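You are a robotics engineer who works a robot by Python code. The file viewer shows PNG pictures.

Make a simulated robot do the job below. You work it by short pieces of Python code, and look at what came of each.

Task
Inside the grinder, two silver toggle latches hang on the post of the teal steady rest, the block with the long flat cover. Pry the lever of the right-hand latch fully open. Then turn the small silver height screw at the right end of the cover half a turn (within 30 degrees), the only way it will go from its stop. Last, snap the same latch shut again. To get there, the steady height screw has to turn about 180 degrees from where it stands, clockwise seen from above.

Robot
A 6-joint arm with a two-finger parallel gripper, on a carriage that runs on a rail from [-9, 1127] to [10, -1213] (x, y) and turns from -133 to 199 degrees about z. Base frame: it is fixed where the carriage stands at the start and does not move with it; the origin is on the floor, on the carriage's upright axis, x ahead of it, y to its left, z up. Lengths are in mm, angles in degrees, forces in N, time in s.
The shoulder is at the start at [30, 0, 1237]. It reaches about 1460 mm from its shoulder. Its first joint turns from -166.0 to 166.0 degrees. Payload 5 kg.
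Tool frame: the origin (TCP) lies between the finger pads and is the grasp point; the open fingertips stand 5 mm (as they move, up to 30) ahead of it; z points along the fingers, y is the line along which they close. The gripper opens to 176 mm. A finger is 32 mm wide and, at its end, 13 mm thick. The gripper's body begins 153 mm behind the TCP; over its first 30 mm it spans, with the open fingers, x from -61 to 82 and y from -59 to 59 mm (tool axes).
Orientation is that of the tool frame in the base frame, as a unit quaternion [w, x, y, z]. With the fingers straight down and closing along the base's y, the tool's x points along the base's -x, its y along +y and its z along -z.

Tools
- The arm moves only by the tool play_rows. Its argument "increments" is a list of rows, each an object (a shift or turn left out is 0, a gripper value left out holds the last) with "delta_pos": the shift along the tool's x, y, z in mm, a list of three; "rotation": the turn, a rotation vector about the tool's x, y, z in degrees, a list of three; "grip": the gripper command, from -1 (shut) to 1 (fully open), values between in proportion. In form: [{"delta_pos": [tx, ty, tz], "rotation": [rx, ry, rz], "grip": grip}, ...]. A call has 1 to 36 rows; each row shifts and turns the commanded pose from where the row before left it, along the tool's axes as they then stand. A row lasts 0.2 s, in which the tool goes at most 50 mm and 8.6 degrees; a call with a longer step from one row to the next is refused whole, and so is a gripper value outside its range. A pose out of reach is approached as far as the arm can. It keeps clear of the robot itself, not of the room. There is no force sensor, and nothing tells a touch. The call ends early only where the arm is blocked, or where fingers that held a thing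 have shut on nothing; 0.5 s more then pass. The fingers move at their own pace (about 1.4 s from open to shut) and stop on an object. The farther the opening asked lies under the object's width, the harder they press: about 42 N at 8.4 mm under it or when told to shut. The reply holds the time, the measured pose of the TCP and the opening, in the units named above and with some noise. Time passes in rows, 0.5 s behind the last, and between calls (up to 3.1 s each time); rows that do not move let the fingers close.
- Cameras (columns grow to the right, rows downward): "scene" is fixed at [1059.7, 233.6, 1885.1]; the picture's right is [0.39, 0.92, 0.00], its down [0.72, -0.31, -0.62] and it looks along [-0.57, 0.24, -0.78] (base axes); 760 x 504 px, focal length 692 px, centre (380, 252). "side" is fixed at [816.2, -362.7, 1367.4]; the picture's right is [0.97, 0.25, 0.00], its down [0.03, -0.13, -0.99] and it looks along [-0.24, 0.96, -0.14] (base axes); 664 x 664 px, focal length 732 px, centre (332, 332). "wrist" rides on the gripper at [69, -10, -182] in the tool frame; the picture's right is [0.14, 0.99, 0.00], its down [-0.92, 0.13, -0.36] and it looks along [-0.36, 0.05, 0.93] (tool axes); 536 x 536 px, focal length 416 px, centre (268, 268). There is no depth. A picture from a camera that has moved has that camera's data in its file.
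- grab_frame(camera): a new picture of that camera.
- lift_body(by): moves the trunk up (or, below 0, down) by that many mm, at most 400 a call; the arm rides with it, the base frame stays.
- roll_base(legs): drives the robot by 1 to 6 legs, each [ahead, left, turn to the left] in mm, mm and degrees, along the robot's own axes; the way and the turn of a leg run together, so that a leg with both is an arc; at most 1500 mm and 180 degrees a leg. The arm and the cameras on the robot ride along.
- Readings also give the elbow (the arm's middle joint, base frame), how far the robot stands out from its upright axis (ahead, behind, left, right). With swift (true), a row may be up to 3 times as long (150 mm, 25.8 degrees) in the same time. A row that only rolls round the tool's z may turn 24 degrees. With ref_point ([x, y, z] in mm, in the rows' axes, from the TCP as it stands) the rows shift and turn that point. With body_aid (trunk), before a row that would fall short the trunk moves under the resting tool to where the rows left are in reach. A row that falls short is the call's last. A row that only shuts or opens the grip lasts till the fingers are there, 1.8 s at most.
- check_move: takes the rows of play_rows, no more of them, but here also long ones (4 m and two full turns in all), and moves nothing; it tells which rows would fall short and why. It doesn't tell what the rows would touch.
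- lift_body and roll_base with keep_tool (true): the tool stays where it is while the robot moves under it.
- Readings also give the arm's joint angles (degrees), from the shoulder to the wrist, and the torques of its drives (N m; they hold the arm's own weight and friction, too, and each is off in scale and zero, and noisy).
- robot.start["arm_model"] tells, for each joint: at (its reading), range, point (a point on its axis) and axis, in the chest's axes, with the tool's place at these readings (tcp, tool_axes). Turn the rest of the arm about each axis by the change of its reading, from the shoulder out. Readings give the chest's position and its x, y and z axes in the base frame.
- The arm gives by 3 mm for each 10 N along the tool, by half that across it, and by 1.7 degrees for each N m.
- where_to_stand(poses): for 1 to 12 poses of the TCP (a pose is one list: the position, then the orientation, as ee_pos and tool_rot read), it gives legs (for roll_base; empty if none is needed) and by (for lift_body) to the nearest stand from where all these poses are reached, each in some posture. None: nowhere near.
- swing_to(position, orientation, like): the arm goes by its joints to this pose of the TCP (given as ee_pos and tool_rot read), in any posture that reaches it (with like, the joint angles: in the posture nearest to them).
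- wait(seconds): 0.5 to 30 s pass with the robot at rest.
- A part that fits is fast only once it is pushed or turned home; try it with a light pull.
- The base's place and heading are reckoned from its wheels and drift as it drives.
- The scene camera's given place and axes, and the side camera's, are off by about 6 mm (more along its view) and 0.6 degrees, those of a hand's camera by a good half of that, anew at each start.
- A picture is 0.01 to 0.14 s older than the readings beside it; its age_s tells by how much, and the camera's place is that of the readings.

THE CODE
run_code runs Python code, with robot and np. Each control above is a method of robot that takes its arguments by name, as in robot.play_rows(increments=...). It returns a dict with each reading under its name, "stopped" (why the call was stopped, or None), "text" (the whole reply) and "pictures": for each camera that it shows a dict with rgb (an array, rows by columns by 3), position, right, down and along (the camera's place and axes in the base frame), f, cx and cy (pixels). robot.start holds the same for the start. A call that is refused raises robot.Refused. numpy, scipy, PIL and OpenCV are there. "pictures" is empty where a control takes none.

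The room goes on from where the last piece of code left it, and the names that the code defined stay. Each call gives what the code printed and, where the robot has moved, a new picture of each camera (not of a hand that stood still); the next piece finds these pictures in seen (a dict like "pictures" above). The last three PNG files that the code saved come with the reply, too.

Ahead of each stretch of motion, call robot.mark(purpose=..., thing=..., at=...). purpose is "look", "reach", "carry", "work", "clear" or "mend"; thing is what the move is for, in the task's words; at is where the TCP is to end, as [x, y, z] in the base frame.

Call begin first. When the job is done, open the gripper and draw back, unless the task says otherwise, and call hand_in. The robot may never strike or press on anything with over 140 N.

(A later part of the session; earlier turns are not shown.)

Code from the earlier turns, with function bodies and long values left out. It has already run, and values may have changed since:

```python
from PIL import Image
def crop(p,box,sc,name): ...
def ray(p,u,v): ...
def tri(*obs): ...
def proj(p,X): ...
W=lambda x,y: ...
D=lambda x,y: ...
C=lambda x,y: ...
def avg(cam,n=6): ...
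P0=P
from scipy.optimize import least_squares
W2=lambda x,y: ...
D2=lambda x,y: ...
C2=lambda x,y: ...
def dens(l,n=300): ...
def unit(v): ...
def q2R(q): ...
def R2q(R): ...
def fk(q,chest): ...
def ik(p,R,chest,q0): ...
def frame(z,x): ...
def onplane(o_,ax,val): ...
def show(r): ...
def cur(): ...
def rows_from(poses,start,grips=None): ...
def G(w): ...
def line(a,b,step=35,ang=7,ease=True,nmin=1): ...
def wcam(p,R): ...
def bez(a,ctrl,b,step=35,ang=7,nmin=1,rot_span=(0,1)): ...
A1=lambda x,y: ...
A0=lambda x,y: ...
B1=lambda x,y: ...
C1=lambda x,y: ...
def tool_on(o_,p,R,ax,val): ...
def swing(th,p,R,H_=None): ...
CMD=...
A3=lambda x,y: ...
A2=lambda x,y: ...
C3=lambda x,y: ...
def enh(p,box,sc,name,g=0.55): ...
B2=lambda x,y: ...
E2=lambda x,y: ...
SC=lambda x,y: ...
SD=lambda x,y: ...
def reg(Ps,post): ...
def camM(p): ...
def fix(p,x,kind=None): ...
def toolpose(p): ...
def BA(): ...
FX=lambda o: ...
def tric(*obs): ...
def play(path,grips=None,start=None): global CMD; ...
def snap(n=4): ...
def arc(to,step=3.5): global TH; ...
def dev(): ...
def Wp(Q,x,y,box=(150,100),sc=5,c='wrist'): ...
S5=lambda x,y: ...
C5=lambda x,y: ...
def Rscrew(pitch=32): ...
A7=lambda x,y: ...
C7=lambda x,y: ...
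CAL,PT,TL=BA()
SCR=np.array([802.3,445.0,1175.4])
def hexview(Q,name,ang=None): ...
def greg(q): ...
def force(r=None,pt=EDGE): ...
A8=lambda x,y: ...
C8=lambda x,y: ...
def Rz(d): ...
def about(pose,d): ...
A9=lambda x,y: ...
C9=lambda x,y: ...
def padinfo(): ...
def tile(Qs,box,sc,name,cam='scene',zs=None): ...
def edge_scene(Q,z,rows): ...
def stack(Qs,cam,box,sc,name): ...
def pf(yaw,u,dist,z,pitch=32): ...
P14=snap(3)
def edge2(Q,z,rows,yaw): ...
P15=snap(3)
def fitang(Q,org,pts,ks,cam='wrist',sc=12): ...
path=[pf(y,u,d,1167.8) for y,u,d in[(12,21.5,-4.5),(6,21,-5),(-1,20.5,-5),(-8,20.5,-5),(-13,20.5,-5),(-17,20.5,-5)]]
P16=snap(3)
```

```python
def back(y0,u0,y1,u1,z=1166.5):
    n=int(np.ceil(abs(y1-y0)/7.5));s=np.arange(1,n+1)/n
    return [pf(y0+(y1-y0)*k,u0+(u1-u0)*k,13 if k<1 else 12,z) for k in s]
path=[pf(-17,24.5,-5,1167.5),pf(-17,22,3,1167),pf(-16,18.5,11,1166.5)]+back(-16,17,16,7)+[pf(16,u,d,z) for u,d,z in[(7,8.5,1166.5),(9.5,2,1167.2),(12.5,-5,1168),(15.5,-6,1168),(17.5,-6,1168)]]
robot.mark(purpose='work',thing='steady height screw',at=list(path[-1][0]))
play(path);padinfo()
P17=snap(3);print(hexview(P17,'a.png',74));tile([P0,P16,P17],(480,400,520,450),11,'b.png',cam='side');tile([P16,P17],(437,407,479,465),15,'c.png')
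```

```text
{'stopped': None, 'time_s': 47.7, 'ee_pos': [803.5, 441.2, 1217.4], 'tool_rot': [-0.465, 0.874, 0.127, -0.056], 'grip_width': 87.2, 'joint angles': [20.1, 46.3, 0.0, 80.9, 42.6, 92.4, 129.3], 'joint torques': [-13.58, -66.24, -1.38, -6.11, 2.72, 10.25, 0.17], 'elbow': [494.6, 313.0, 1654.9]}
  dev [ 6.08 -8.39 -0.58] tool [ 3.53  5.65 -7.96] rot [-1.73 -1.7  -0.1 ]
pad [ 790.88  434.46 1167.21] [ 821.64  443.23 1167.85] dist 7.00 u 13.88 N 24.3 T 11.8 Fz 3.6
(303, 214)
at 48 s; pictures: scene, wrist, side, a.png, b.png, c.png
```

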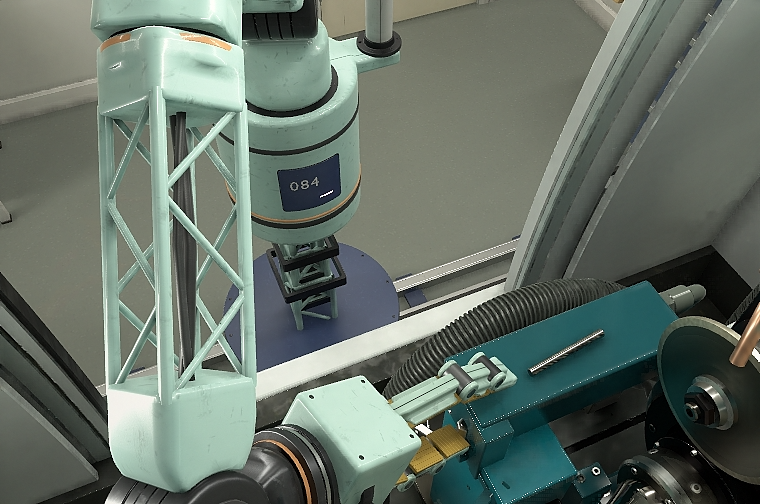

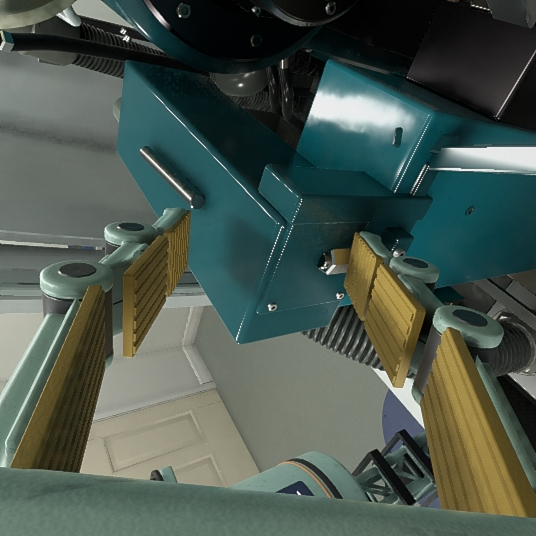

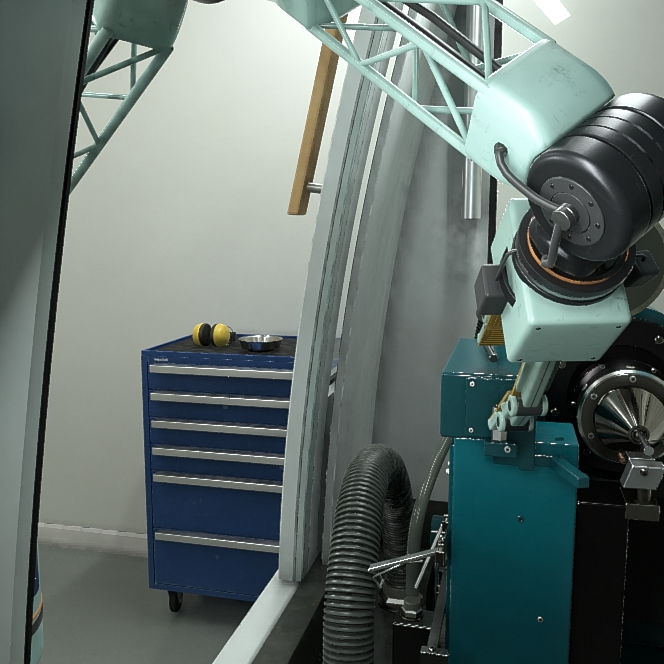

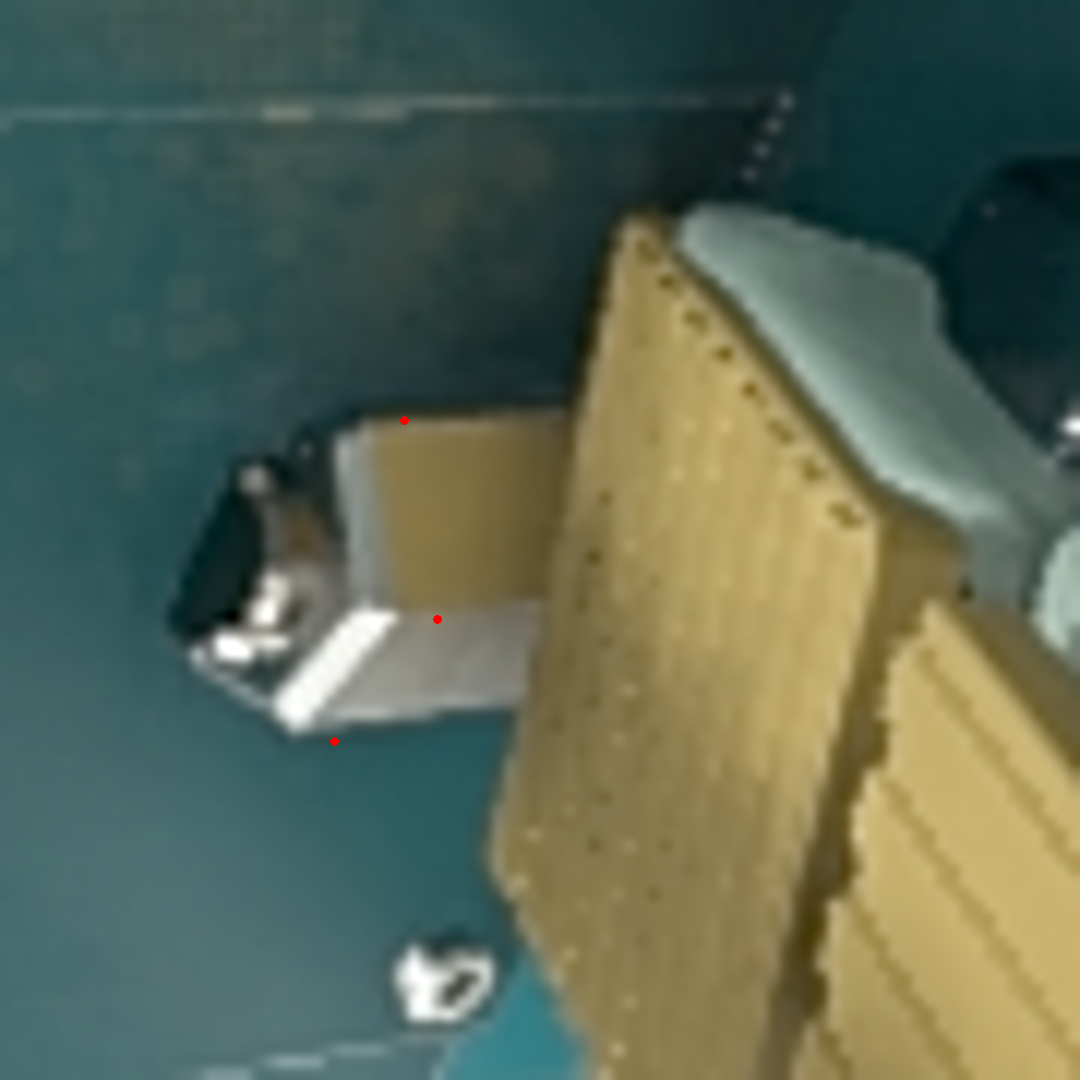

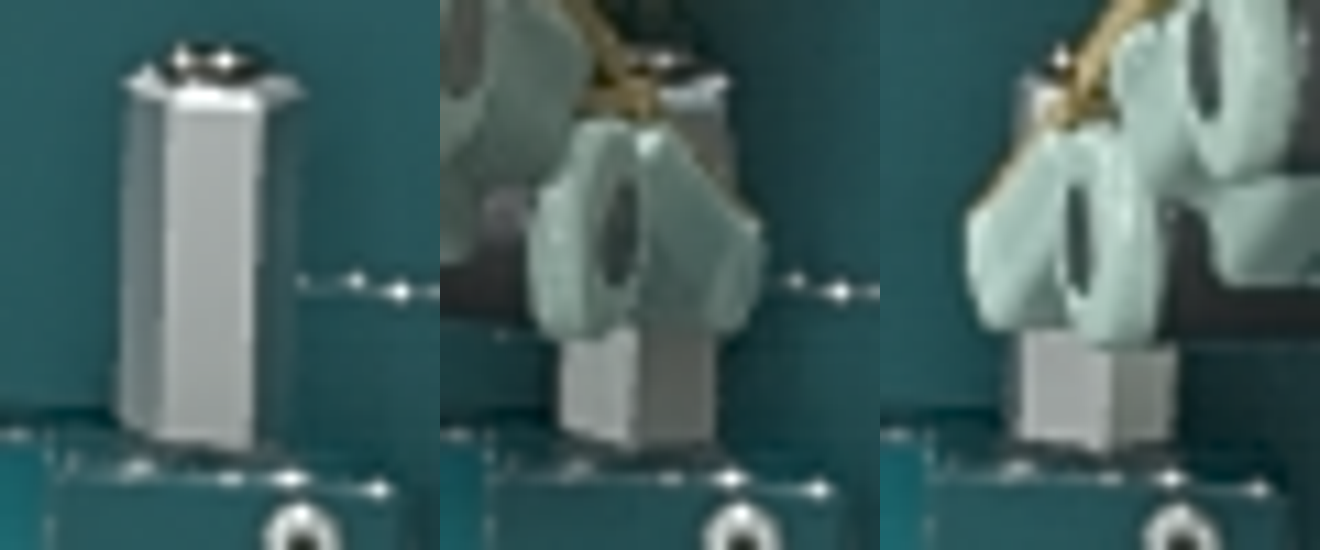

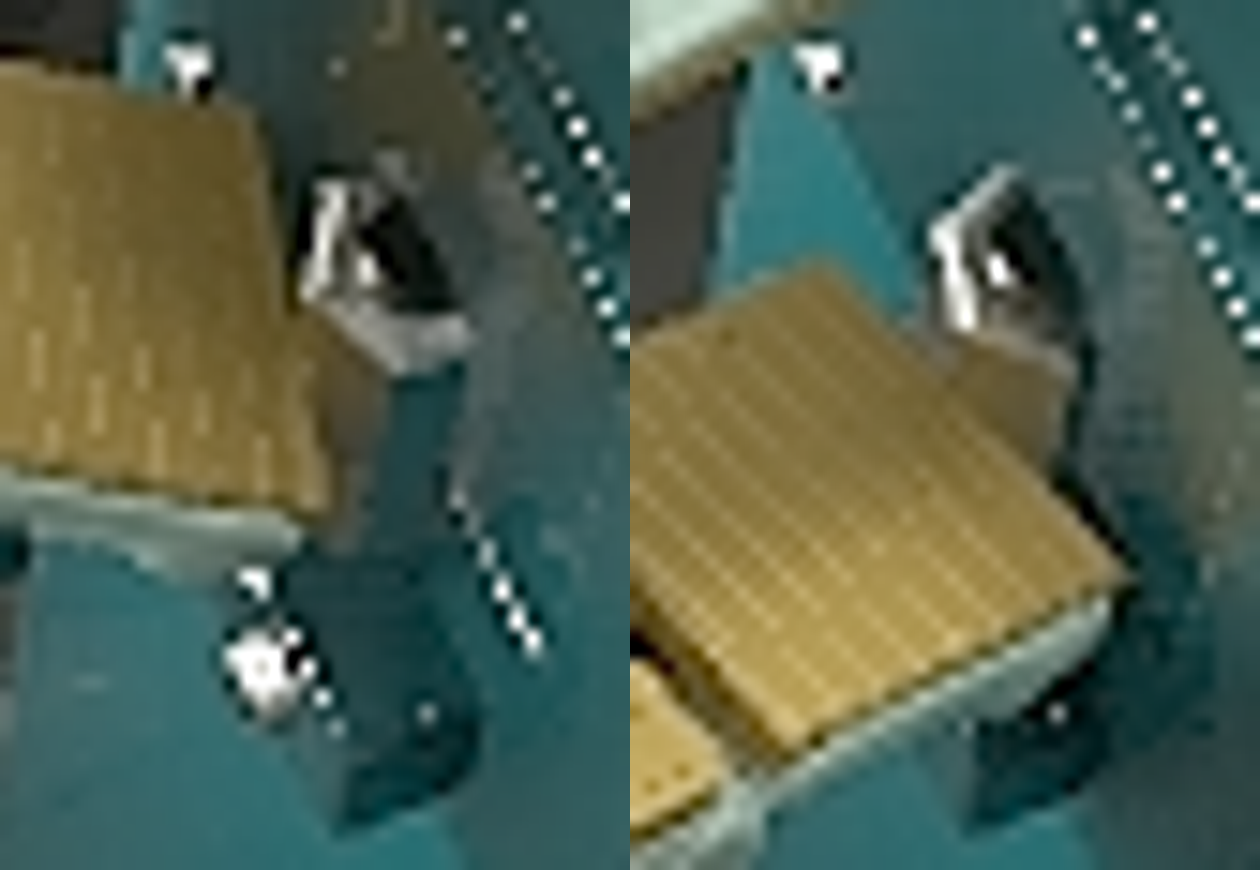

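```python
path=[pf(y,u,d,1167.6) for y,u,d in[(12,17.3,-7),(5,17.2,-7.5),(-2.5,17.2,-7.5),(-10,17.2,-7.5),(-17,17.5,-7.5),(-22,18,-7.5)]]
robot.mark(purpose='work',thing='steady height screw',at=list(path[-1][0]))
play(path);padinfo()
P18=snap(3);print(hexview(P18,'a.png',112));tile([P0,P17,P18],(480,400,520,450),11,'b.png',cam='side');tile([P17,P18],(437,407,479,465),15,'c.png')
```

```text
{'stopped': None, 'time_s': 49.5, 'ee_pos': [799.4, 441.5, 1217.3], 'tool_rot': [-0.456, 0.87, -0.163, 0.095], 'grip_width': 87.8, 'joint angles': [23.9, 34.5, 0.0, 107.0, 65.8, 64.5, 132.5], 'joint torques': [-21.34, -56.38, -1.41, -12.81, 5.08, 9.81, 0.37], 'elbow': [398.4, 319.5, 1746.3]}
  dev [ -2.86 -11.05  -0.28] tool [ 1.49  6.24 -9.45] rot [-2.67  0.04  0.25]
pad [ 785.    443.64 1167.18] [ 814.73  431.8  1167.71] dist 7.66 u 15.57 N 28.1 T 7.3 Fz 5.5
(305, 213)
at 50 s; pictures: scene, wrist, side, a.png, b.png, c.png
```

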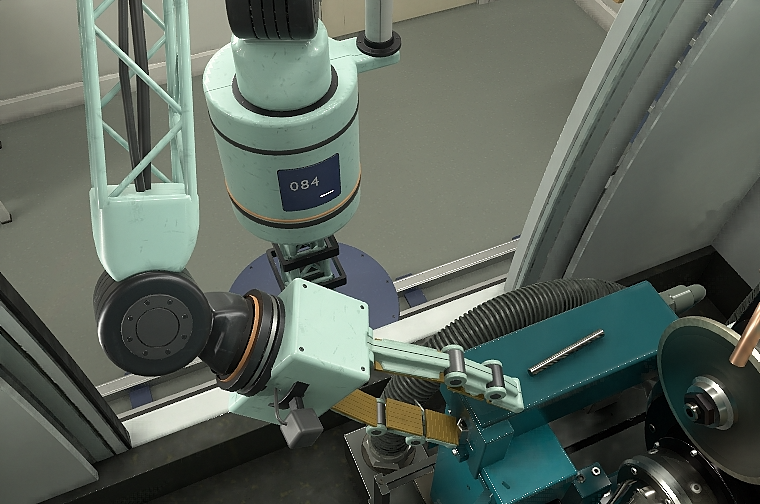

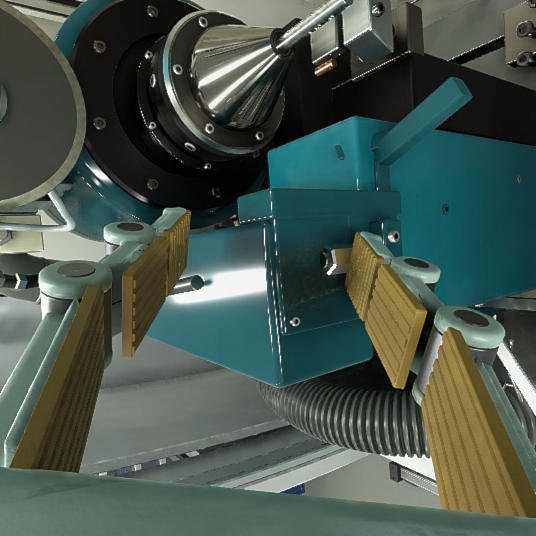

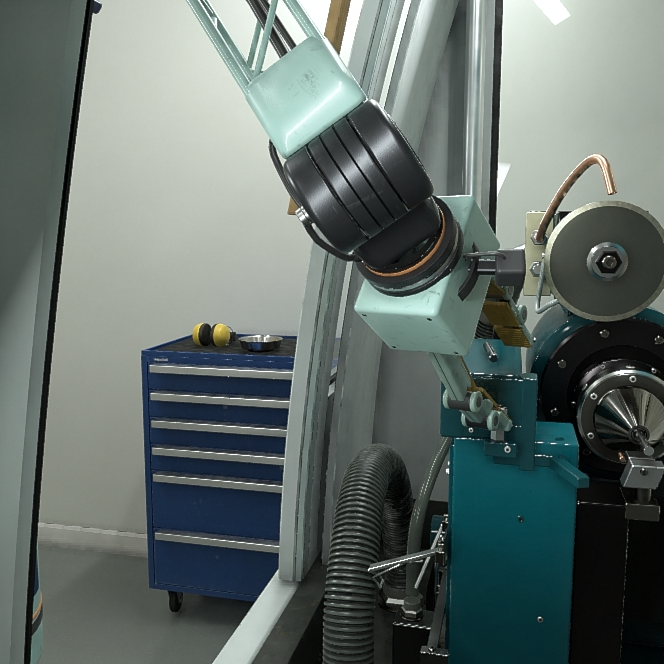

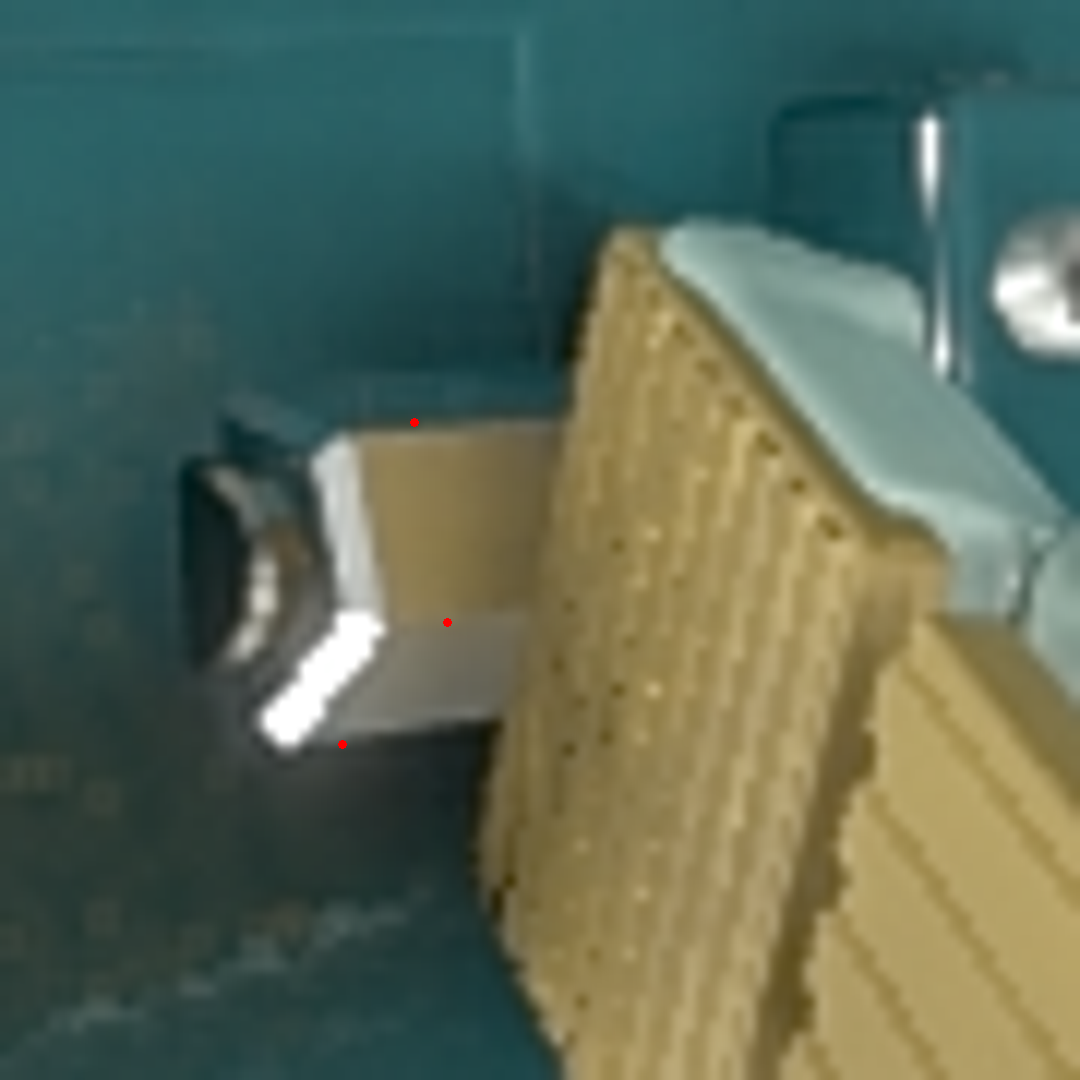

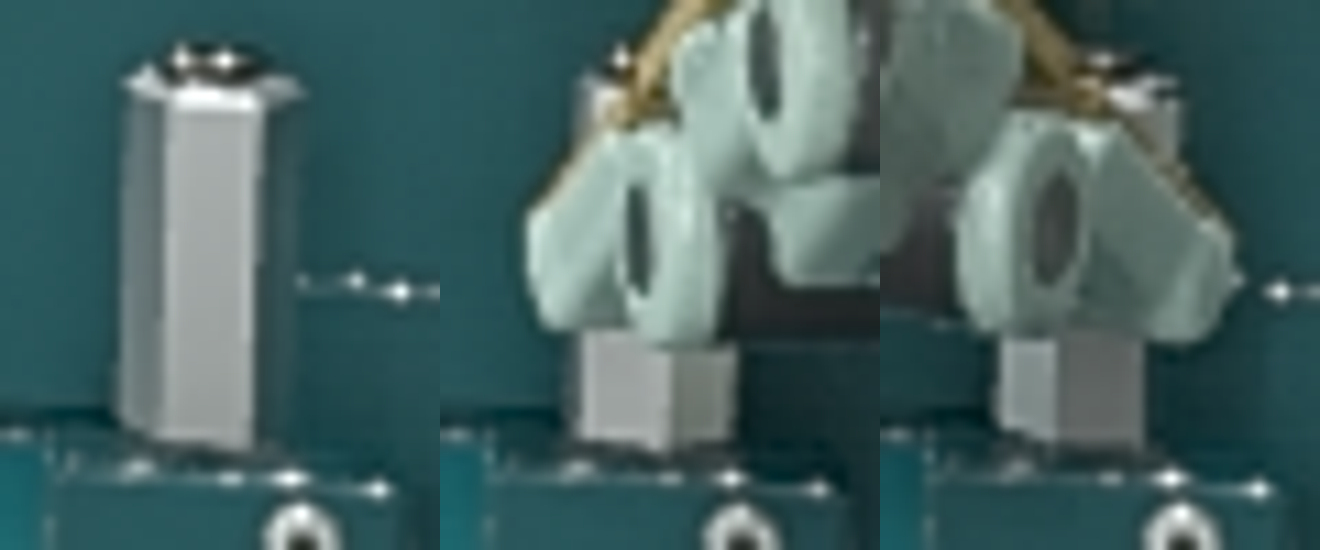

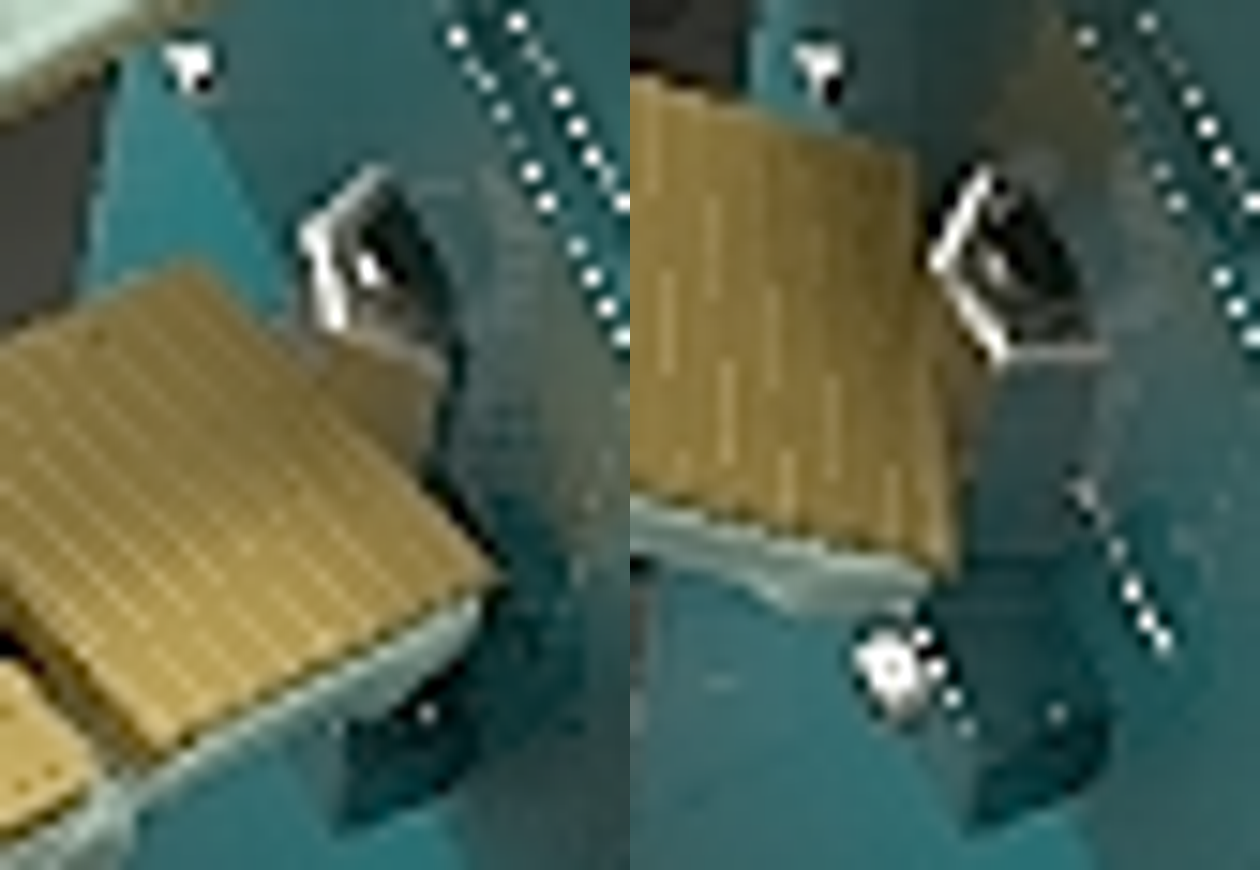

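```python
path=[pf(-22,16.5,1,1167),pf(-21,14,11,1166.5)]+back(-21,13,13,3.5)
robot.mark(purpose='work',thing='steady height screw',at=list(path[-1][0]))
play(path);padinfo()
P19=snap(3);print(hexview(P19,'a.png',110));tile([P0,P18,P19],(480,400,520,450),11,'b.png',cam='side');tile([P18,P19],(437,407,479,465),15,'c.png')
```

```text
{'stopped': None, 'time_s': 51.4, 'ee_pos': [815.6, 436.5, 1216.7], 'tool_rot': [-0.477, 0.871, 0.102, -0.057], 'grip_width': 85.0, 'joint angles': [20.7, 47.6, 0.0, 79.2, 44.4, 93.2, 131.6], 'joint torques': [1.16, -66.97, -0.79, -16.92, 1.67, 2.05, -0.34], 'elbow': [502.7, 304.2, 1641.3]}
  dev [0.16 1.07 0.22] tool [ 0.39 -0.72  0.74] rot [-0.58 -0.02  0.42]
pad [ 801.3   431.38 1166.76] [ 832.42  438.81 1166.7 ] dist 13.02 u 4.14 N -0.4 T -0.2 Fz -0.2
(293, 227)
at 51 s; pictures: scene, wrist, side, a.png, b.png, c.png
```

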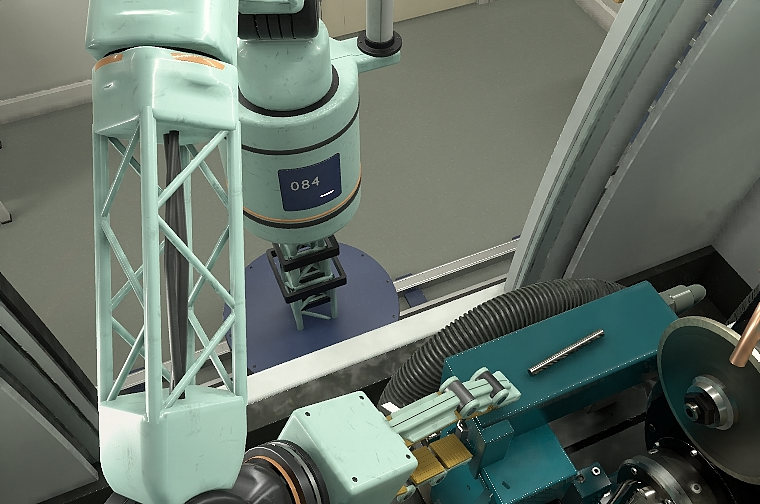

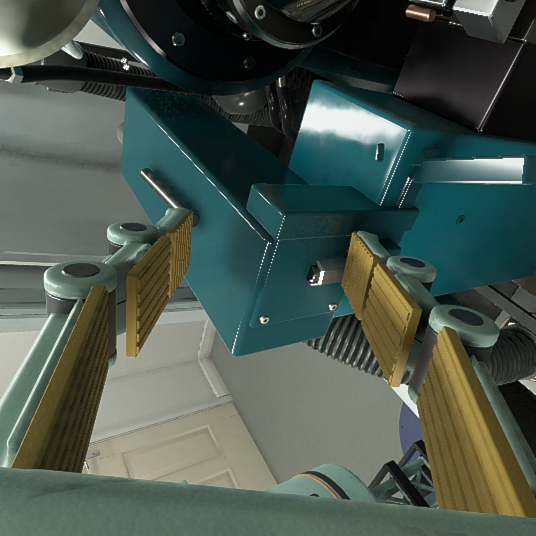

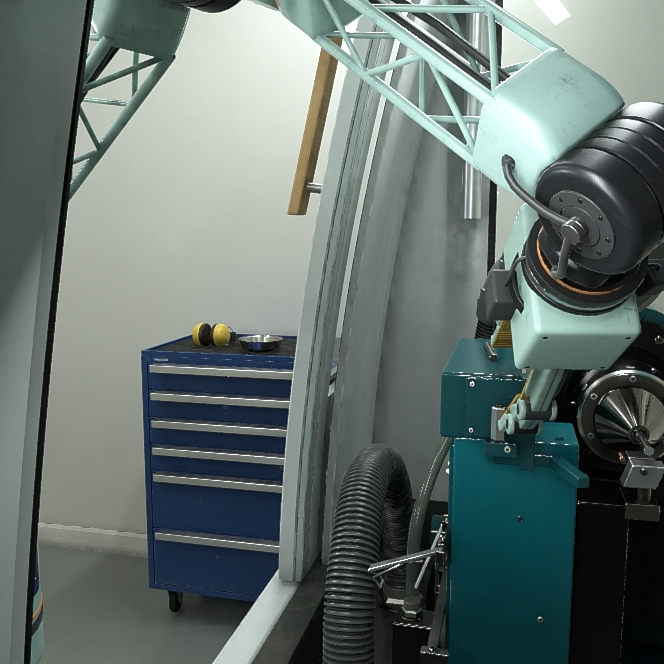

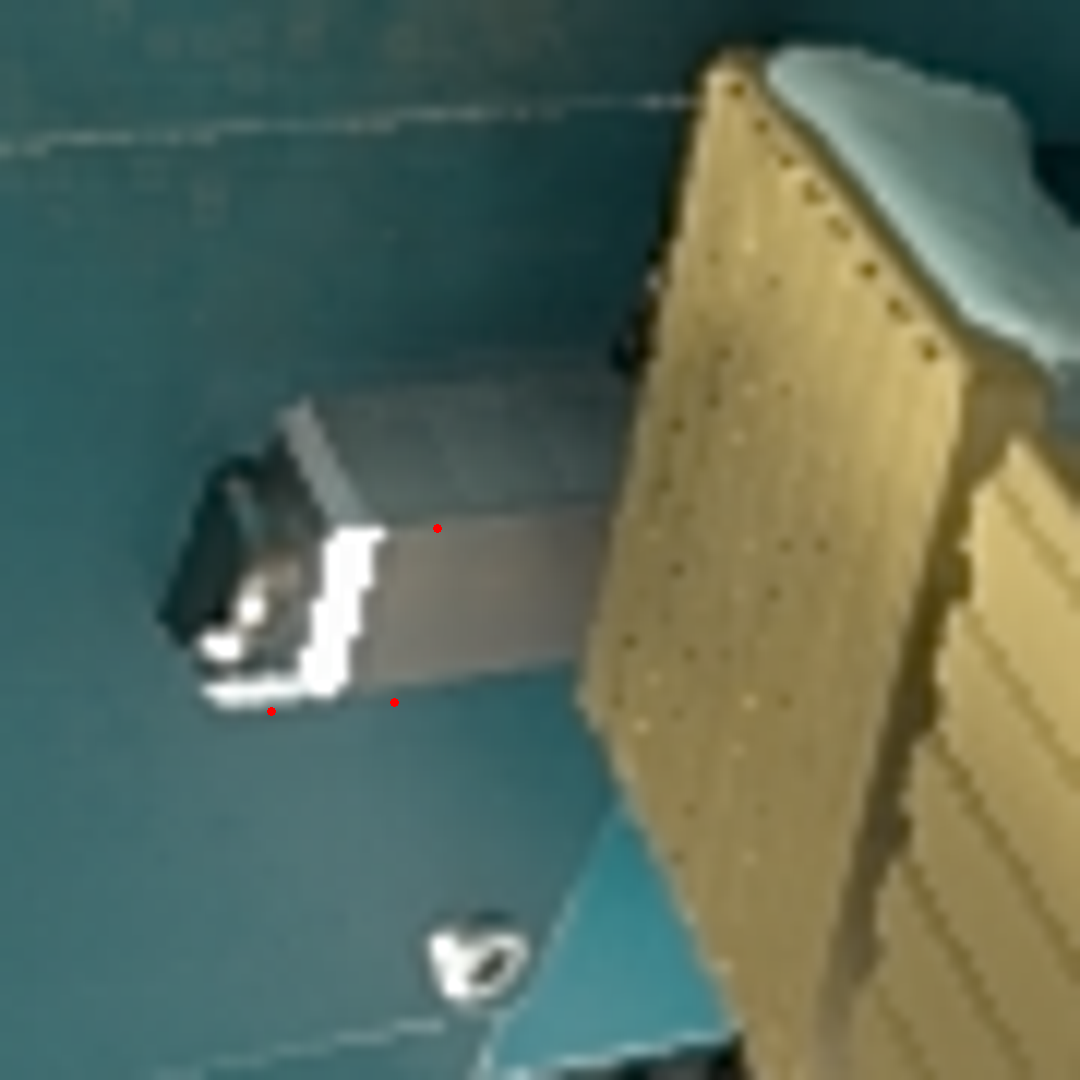

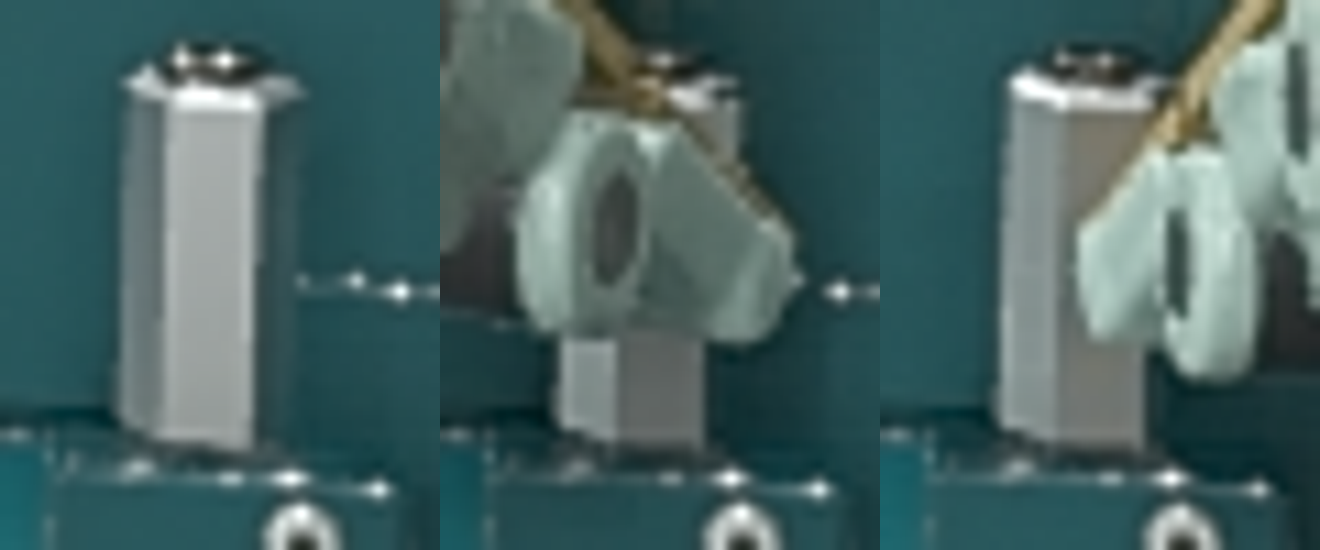

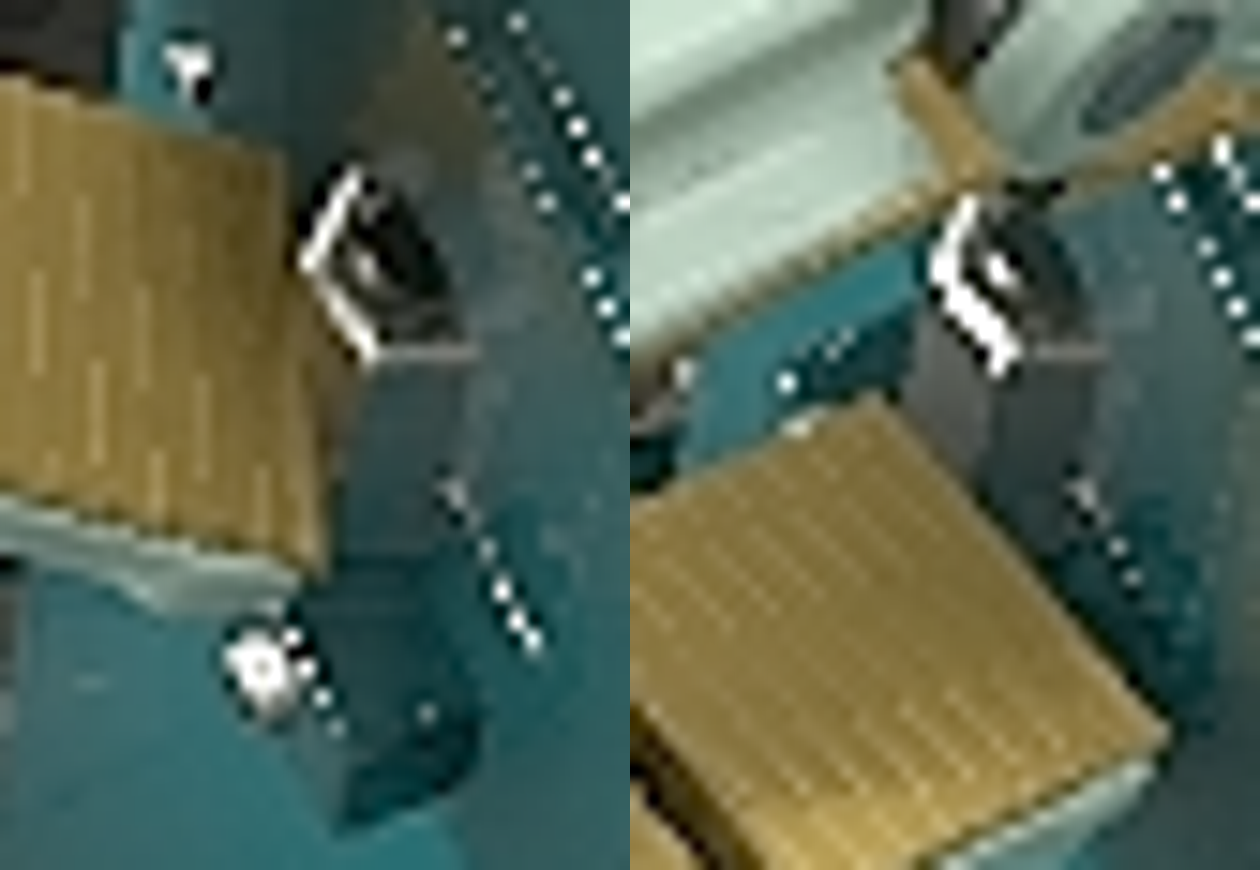

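```python
path=[pf(13,u,d,z) for u,d,z in[(3.5,8.5,1166.5),(6,2,1167),(8.5,-3.5,1167.4)]]
robot.mark(purpose='work',thing='steady height screw',at=list(pf(-31,13,-7.5,1167.4)[0]))
play(path);padinfo()
P20=snap(3);tile([P19,P20],(480,400,520,450),11,'b.png',cam='side');print(hexview(P20,'a.png',120))
ims=[]
for Q,(x,y) in[(P15,(303+22,204+30)),(P17,(303+21,214+29))]:
    a_=np.asarray(Q['wrist']['rgb'],float)[y:y+36,x:x+32].mean(2);a_=np.clip((a_-70)/(190-70),0,1)*255
    ims.append(np.asarray(Image.fromarray(a_.astype(np.uint8)).resize((32*18,36*18),Image.BICUBIC)))
Image.fromarray(np.hstack(ims)).save('c.png')
```

```text
{'stopped': None, 'time_s': 52.3, 'ee_pos': [812.4, 440.9, 1216.4], 'tool_rot': [-0.469, 0.876, 0.107, -0.047], 'grip_width': 86.9, 'joint angles': [20.3, 46.2, 0.0, 81.3, 44.3, 91.0, 130.5], 'joint torques': [-12.29, -66.5, -1.77, -7.43, 3.26, 8.41, 0.36], 'elbow': [496.0, 309.9, 1654.2]}
  dev [ 5.32 -8.5  -0.98] tool [ 3.27  5.85 -7.52] rot [-1.51 -1.41  0.36]
pad [ 799.31  434.99 1166.22] [ 830.44  442.39 1166.8 ] dist 9.05 u 5.22 N 21.0 T 9.1 Fz 2.5
(295, 226)
at 52 s; pictures: scene, wrist, side, b.png, a.png, c.png
```

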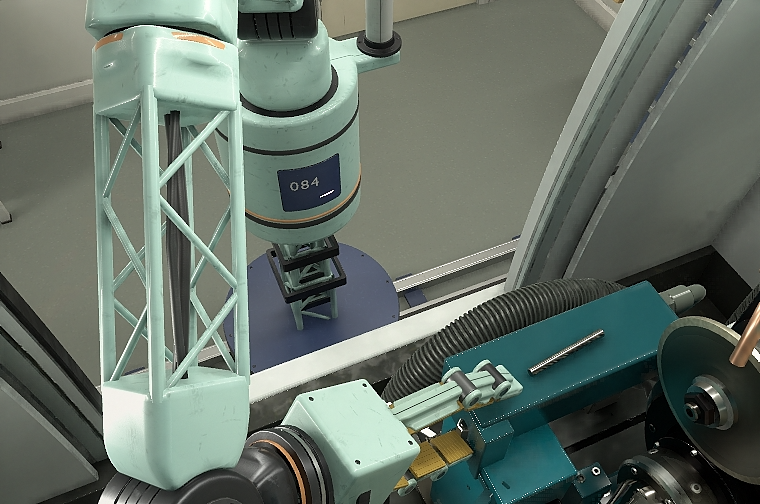

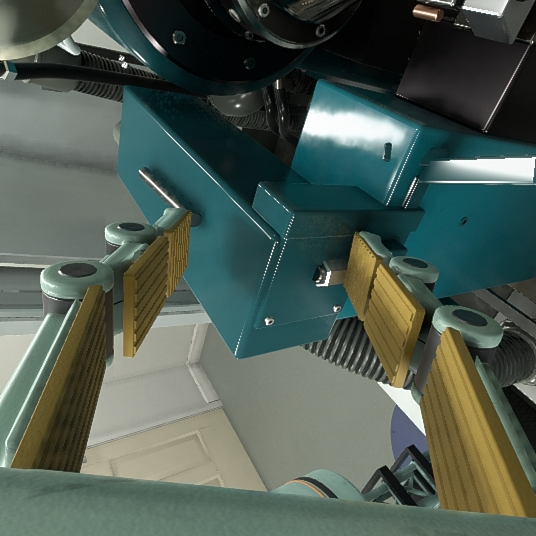

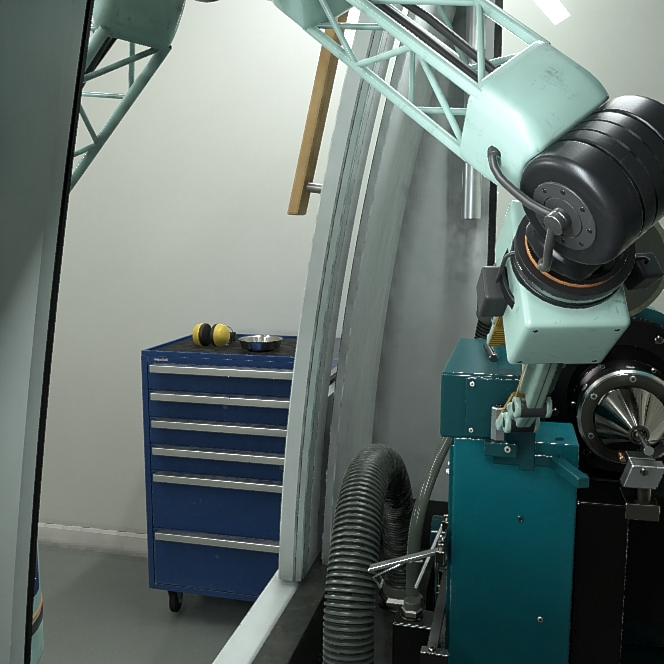

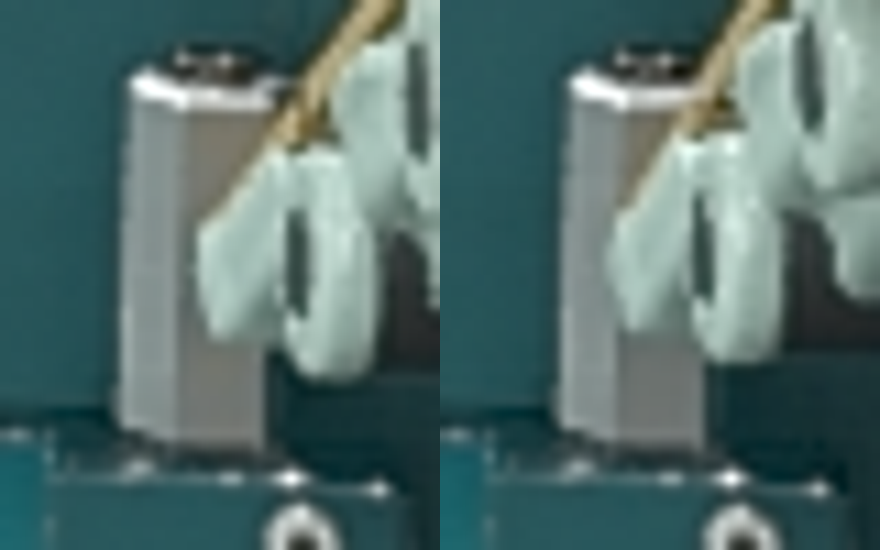

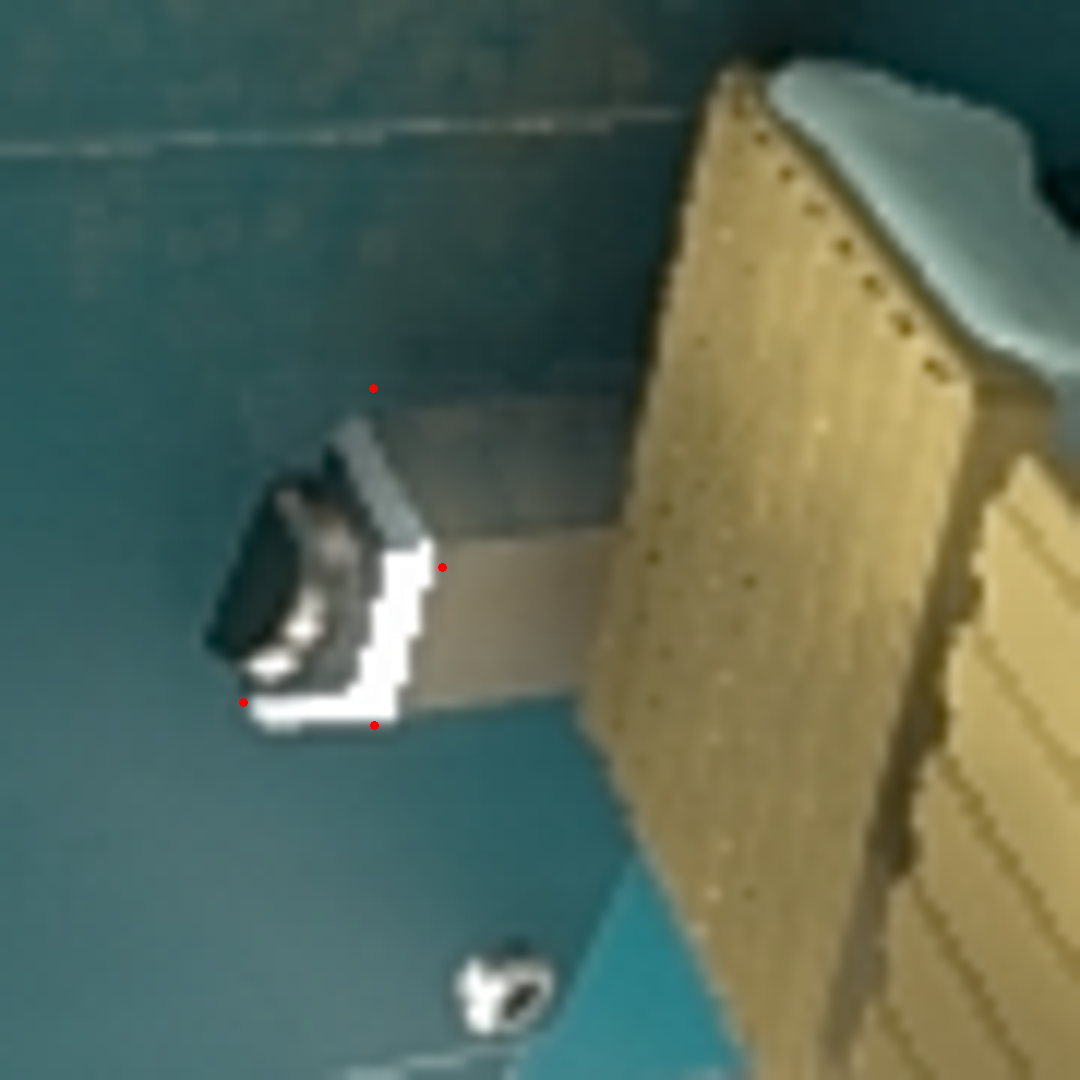

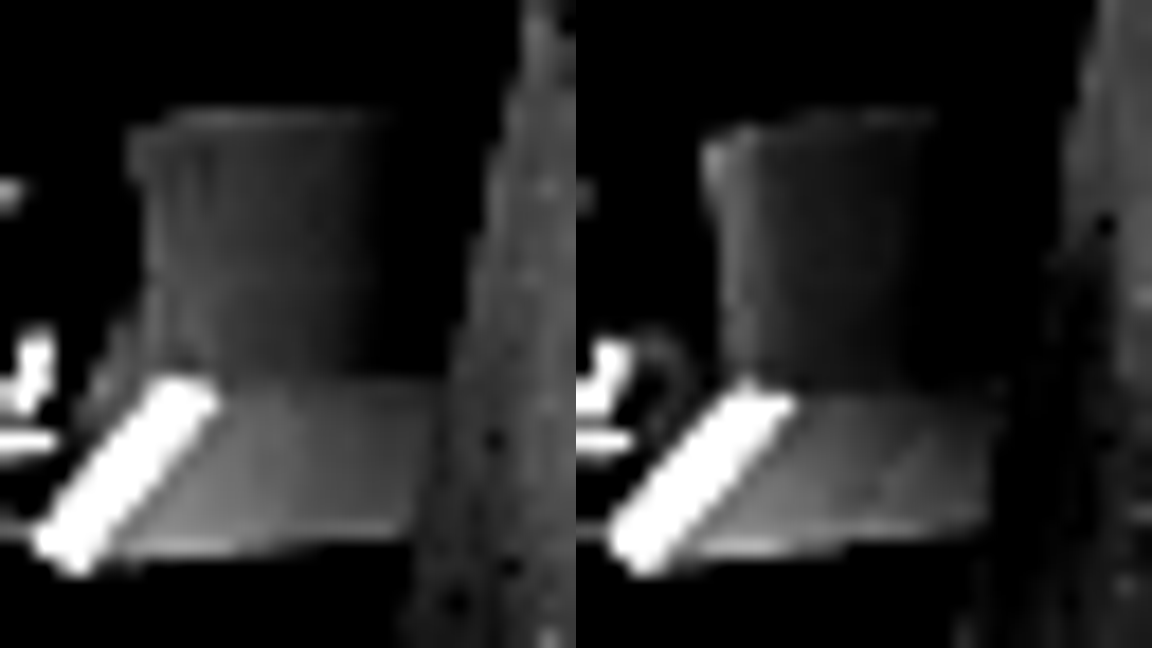

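```python
path=[pf(y,u,d,1167.5) for y,u,d in[(12.5,10.5,-8.5),(11,13,-9),(7,14,-9),(2,14,-9),(-3,14,-8.5)]]
play(path);padinfo()
P21=snap(3);tile([P0,P20,P21],(480,400,520,450),11,'b.png',cam='side');print(hexview(P21,'a.png',153))
```

```text
{'stopped': None, 'time_s': 53.8, 'ee_pos': [808.1, 441.9, 1218.2], 'tool_rot': [-0.461, 0.887, -0.015, 0.016], 'grip_width': 87.8, 'joint angles': [22.4, 40.6, 0.0, 93.0, 52.0, 78.5, 133.1], 'joint torques': [-19.81, -61.23, -2.12, -5.18, 4.66, 10.22, 0.27], 'elbow': [448.6, 310.8, 1704.1]}
  dev [  4.8  -11.1    0.72] tool [ 5.37  5.13 -9.57] rot [-3.09 -0.69  0.61]
pad [ 793.68  438.67 1168.14] [ 825.65  437.34 1168.61] dist 6.68 u 8.35 N 28.5 T 10.8 Fz 2.9
(300, 222)
at 54 s; pictures: scene, wrist, side, b.png, a.png
```

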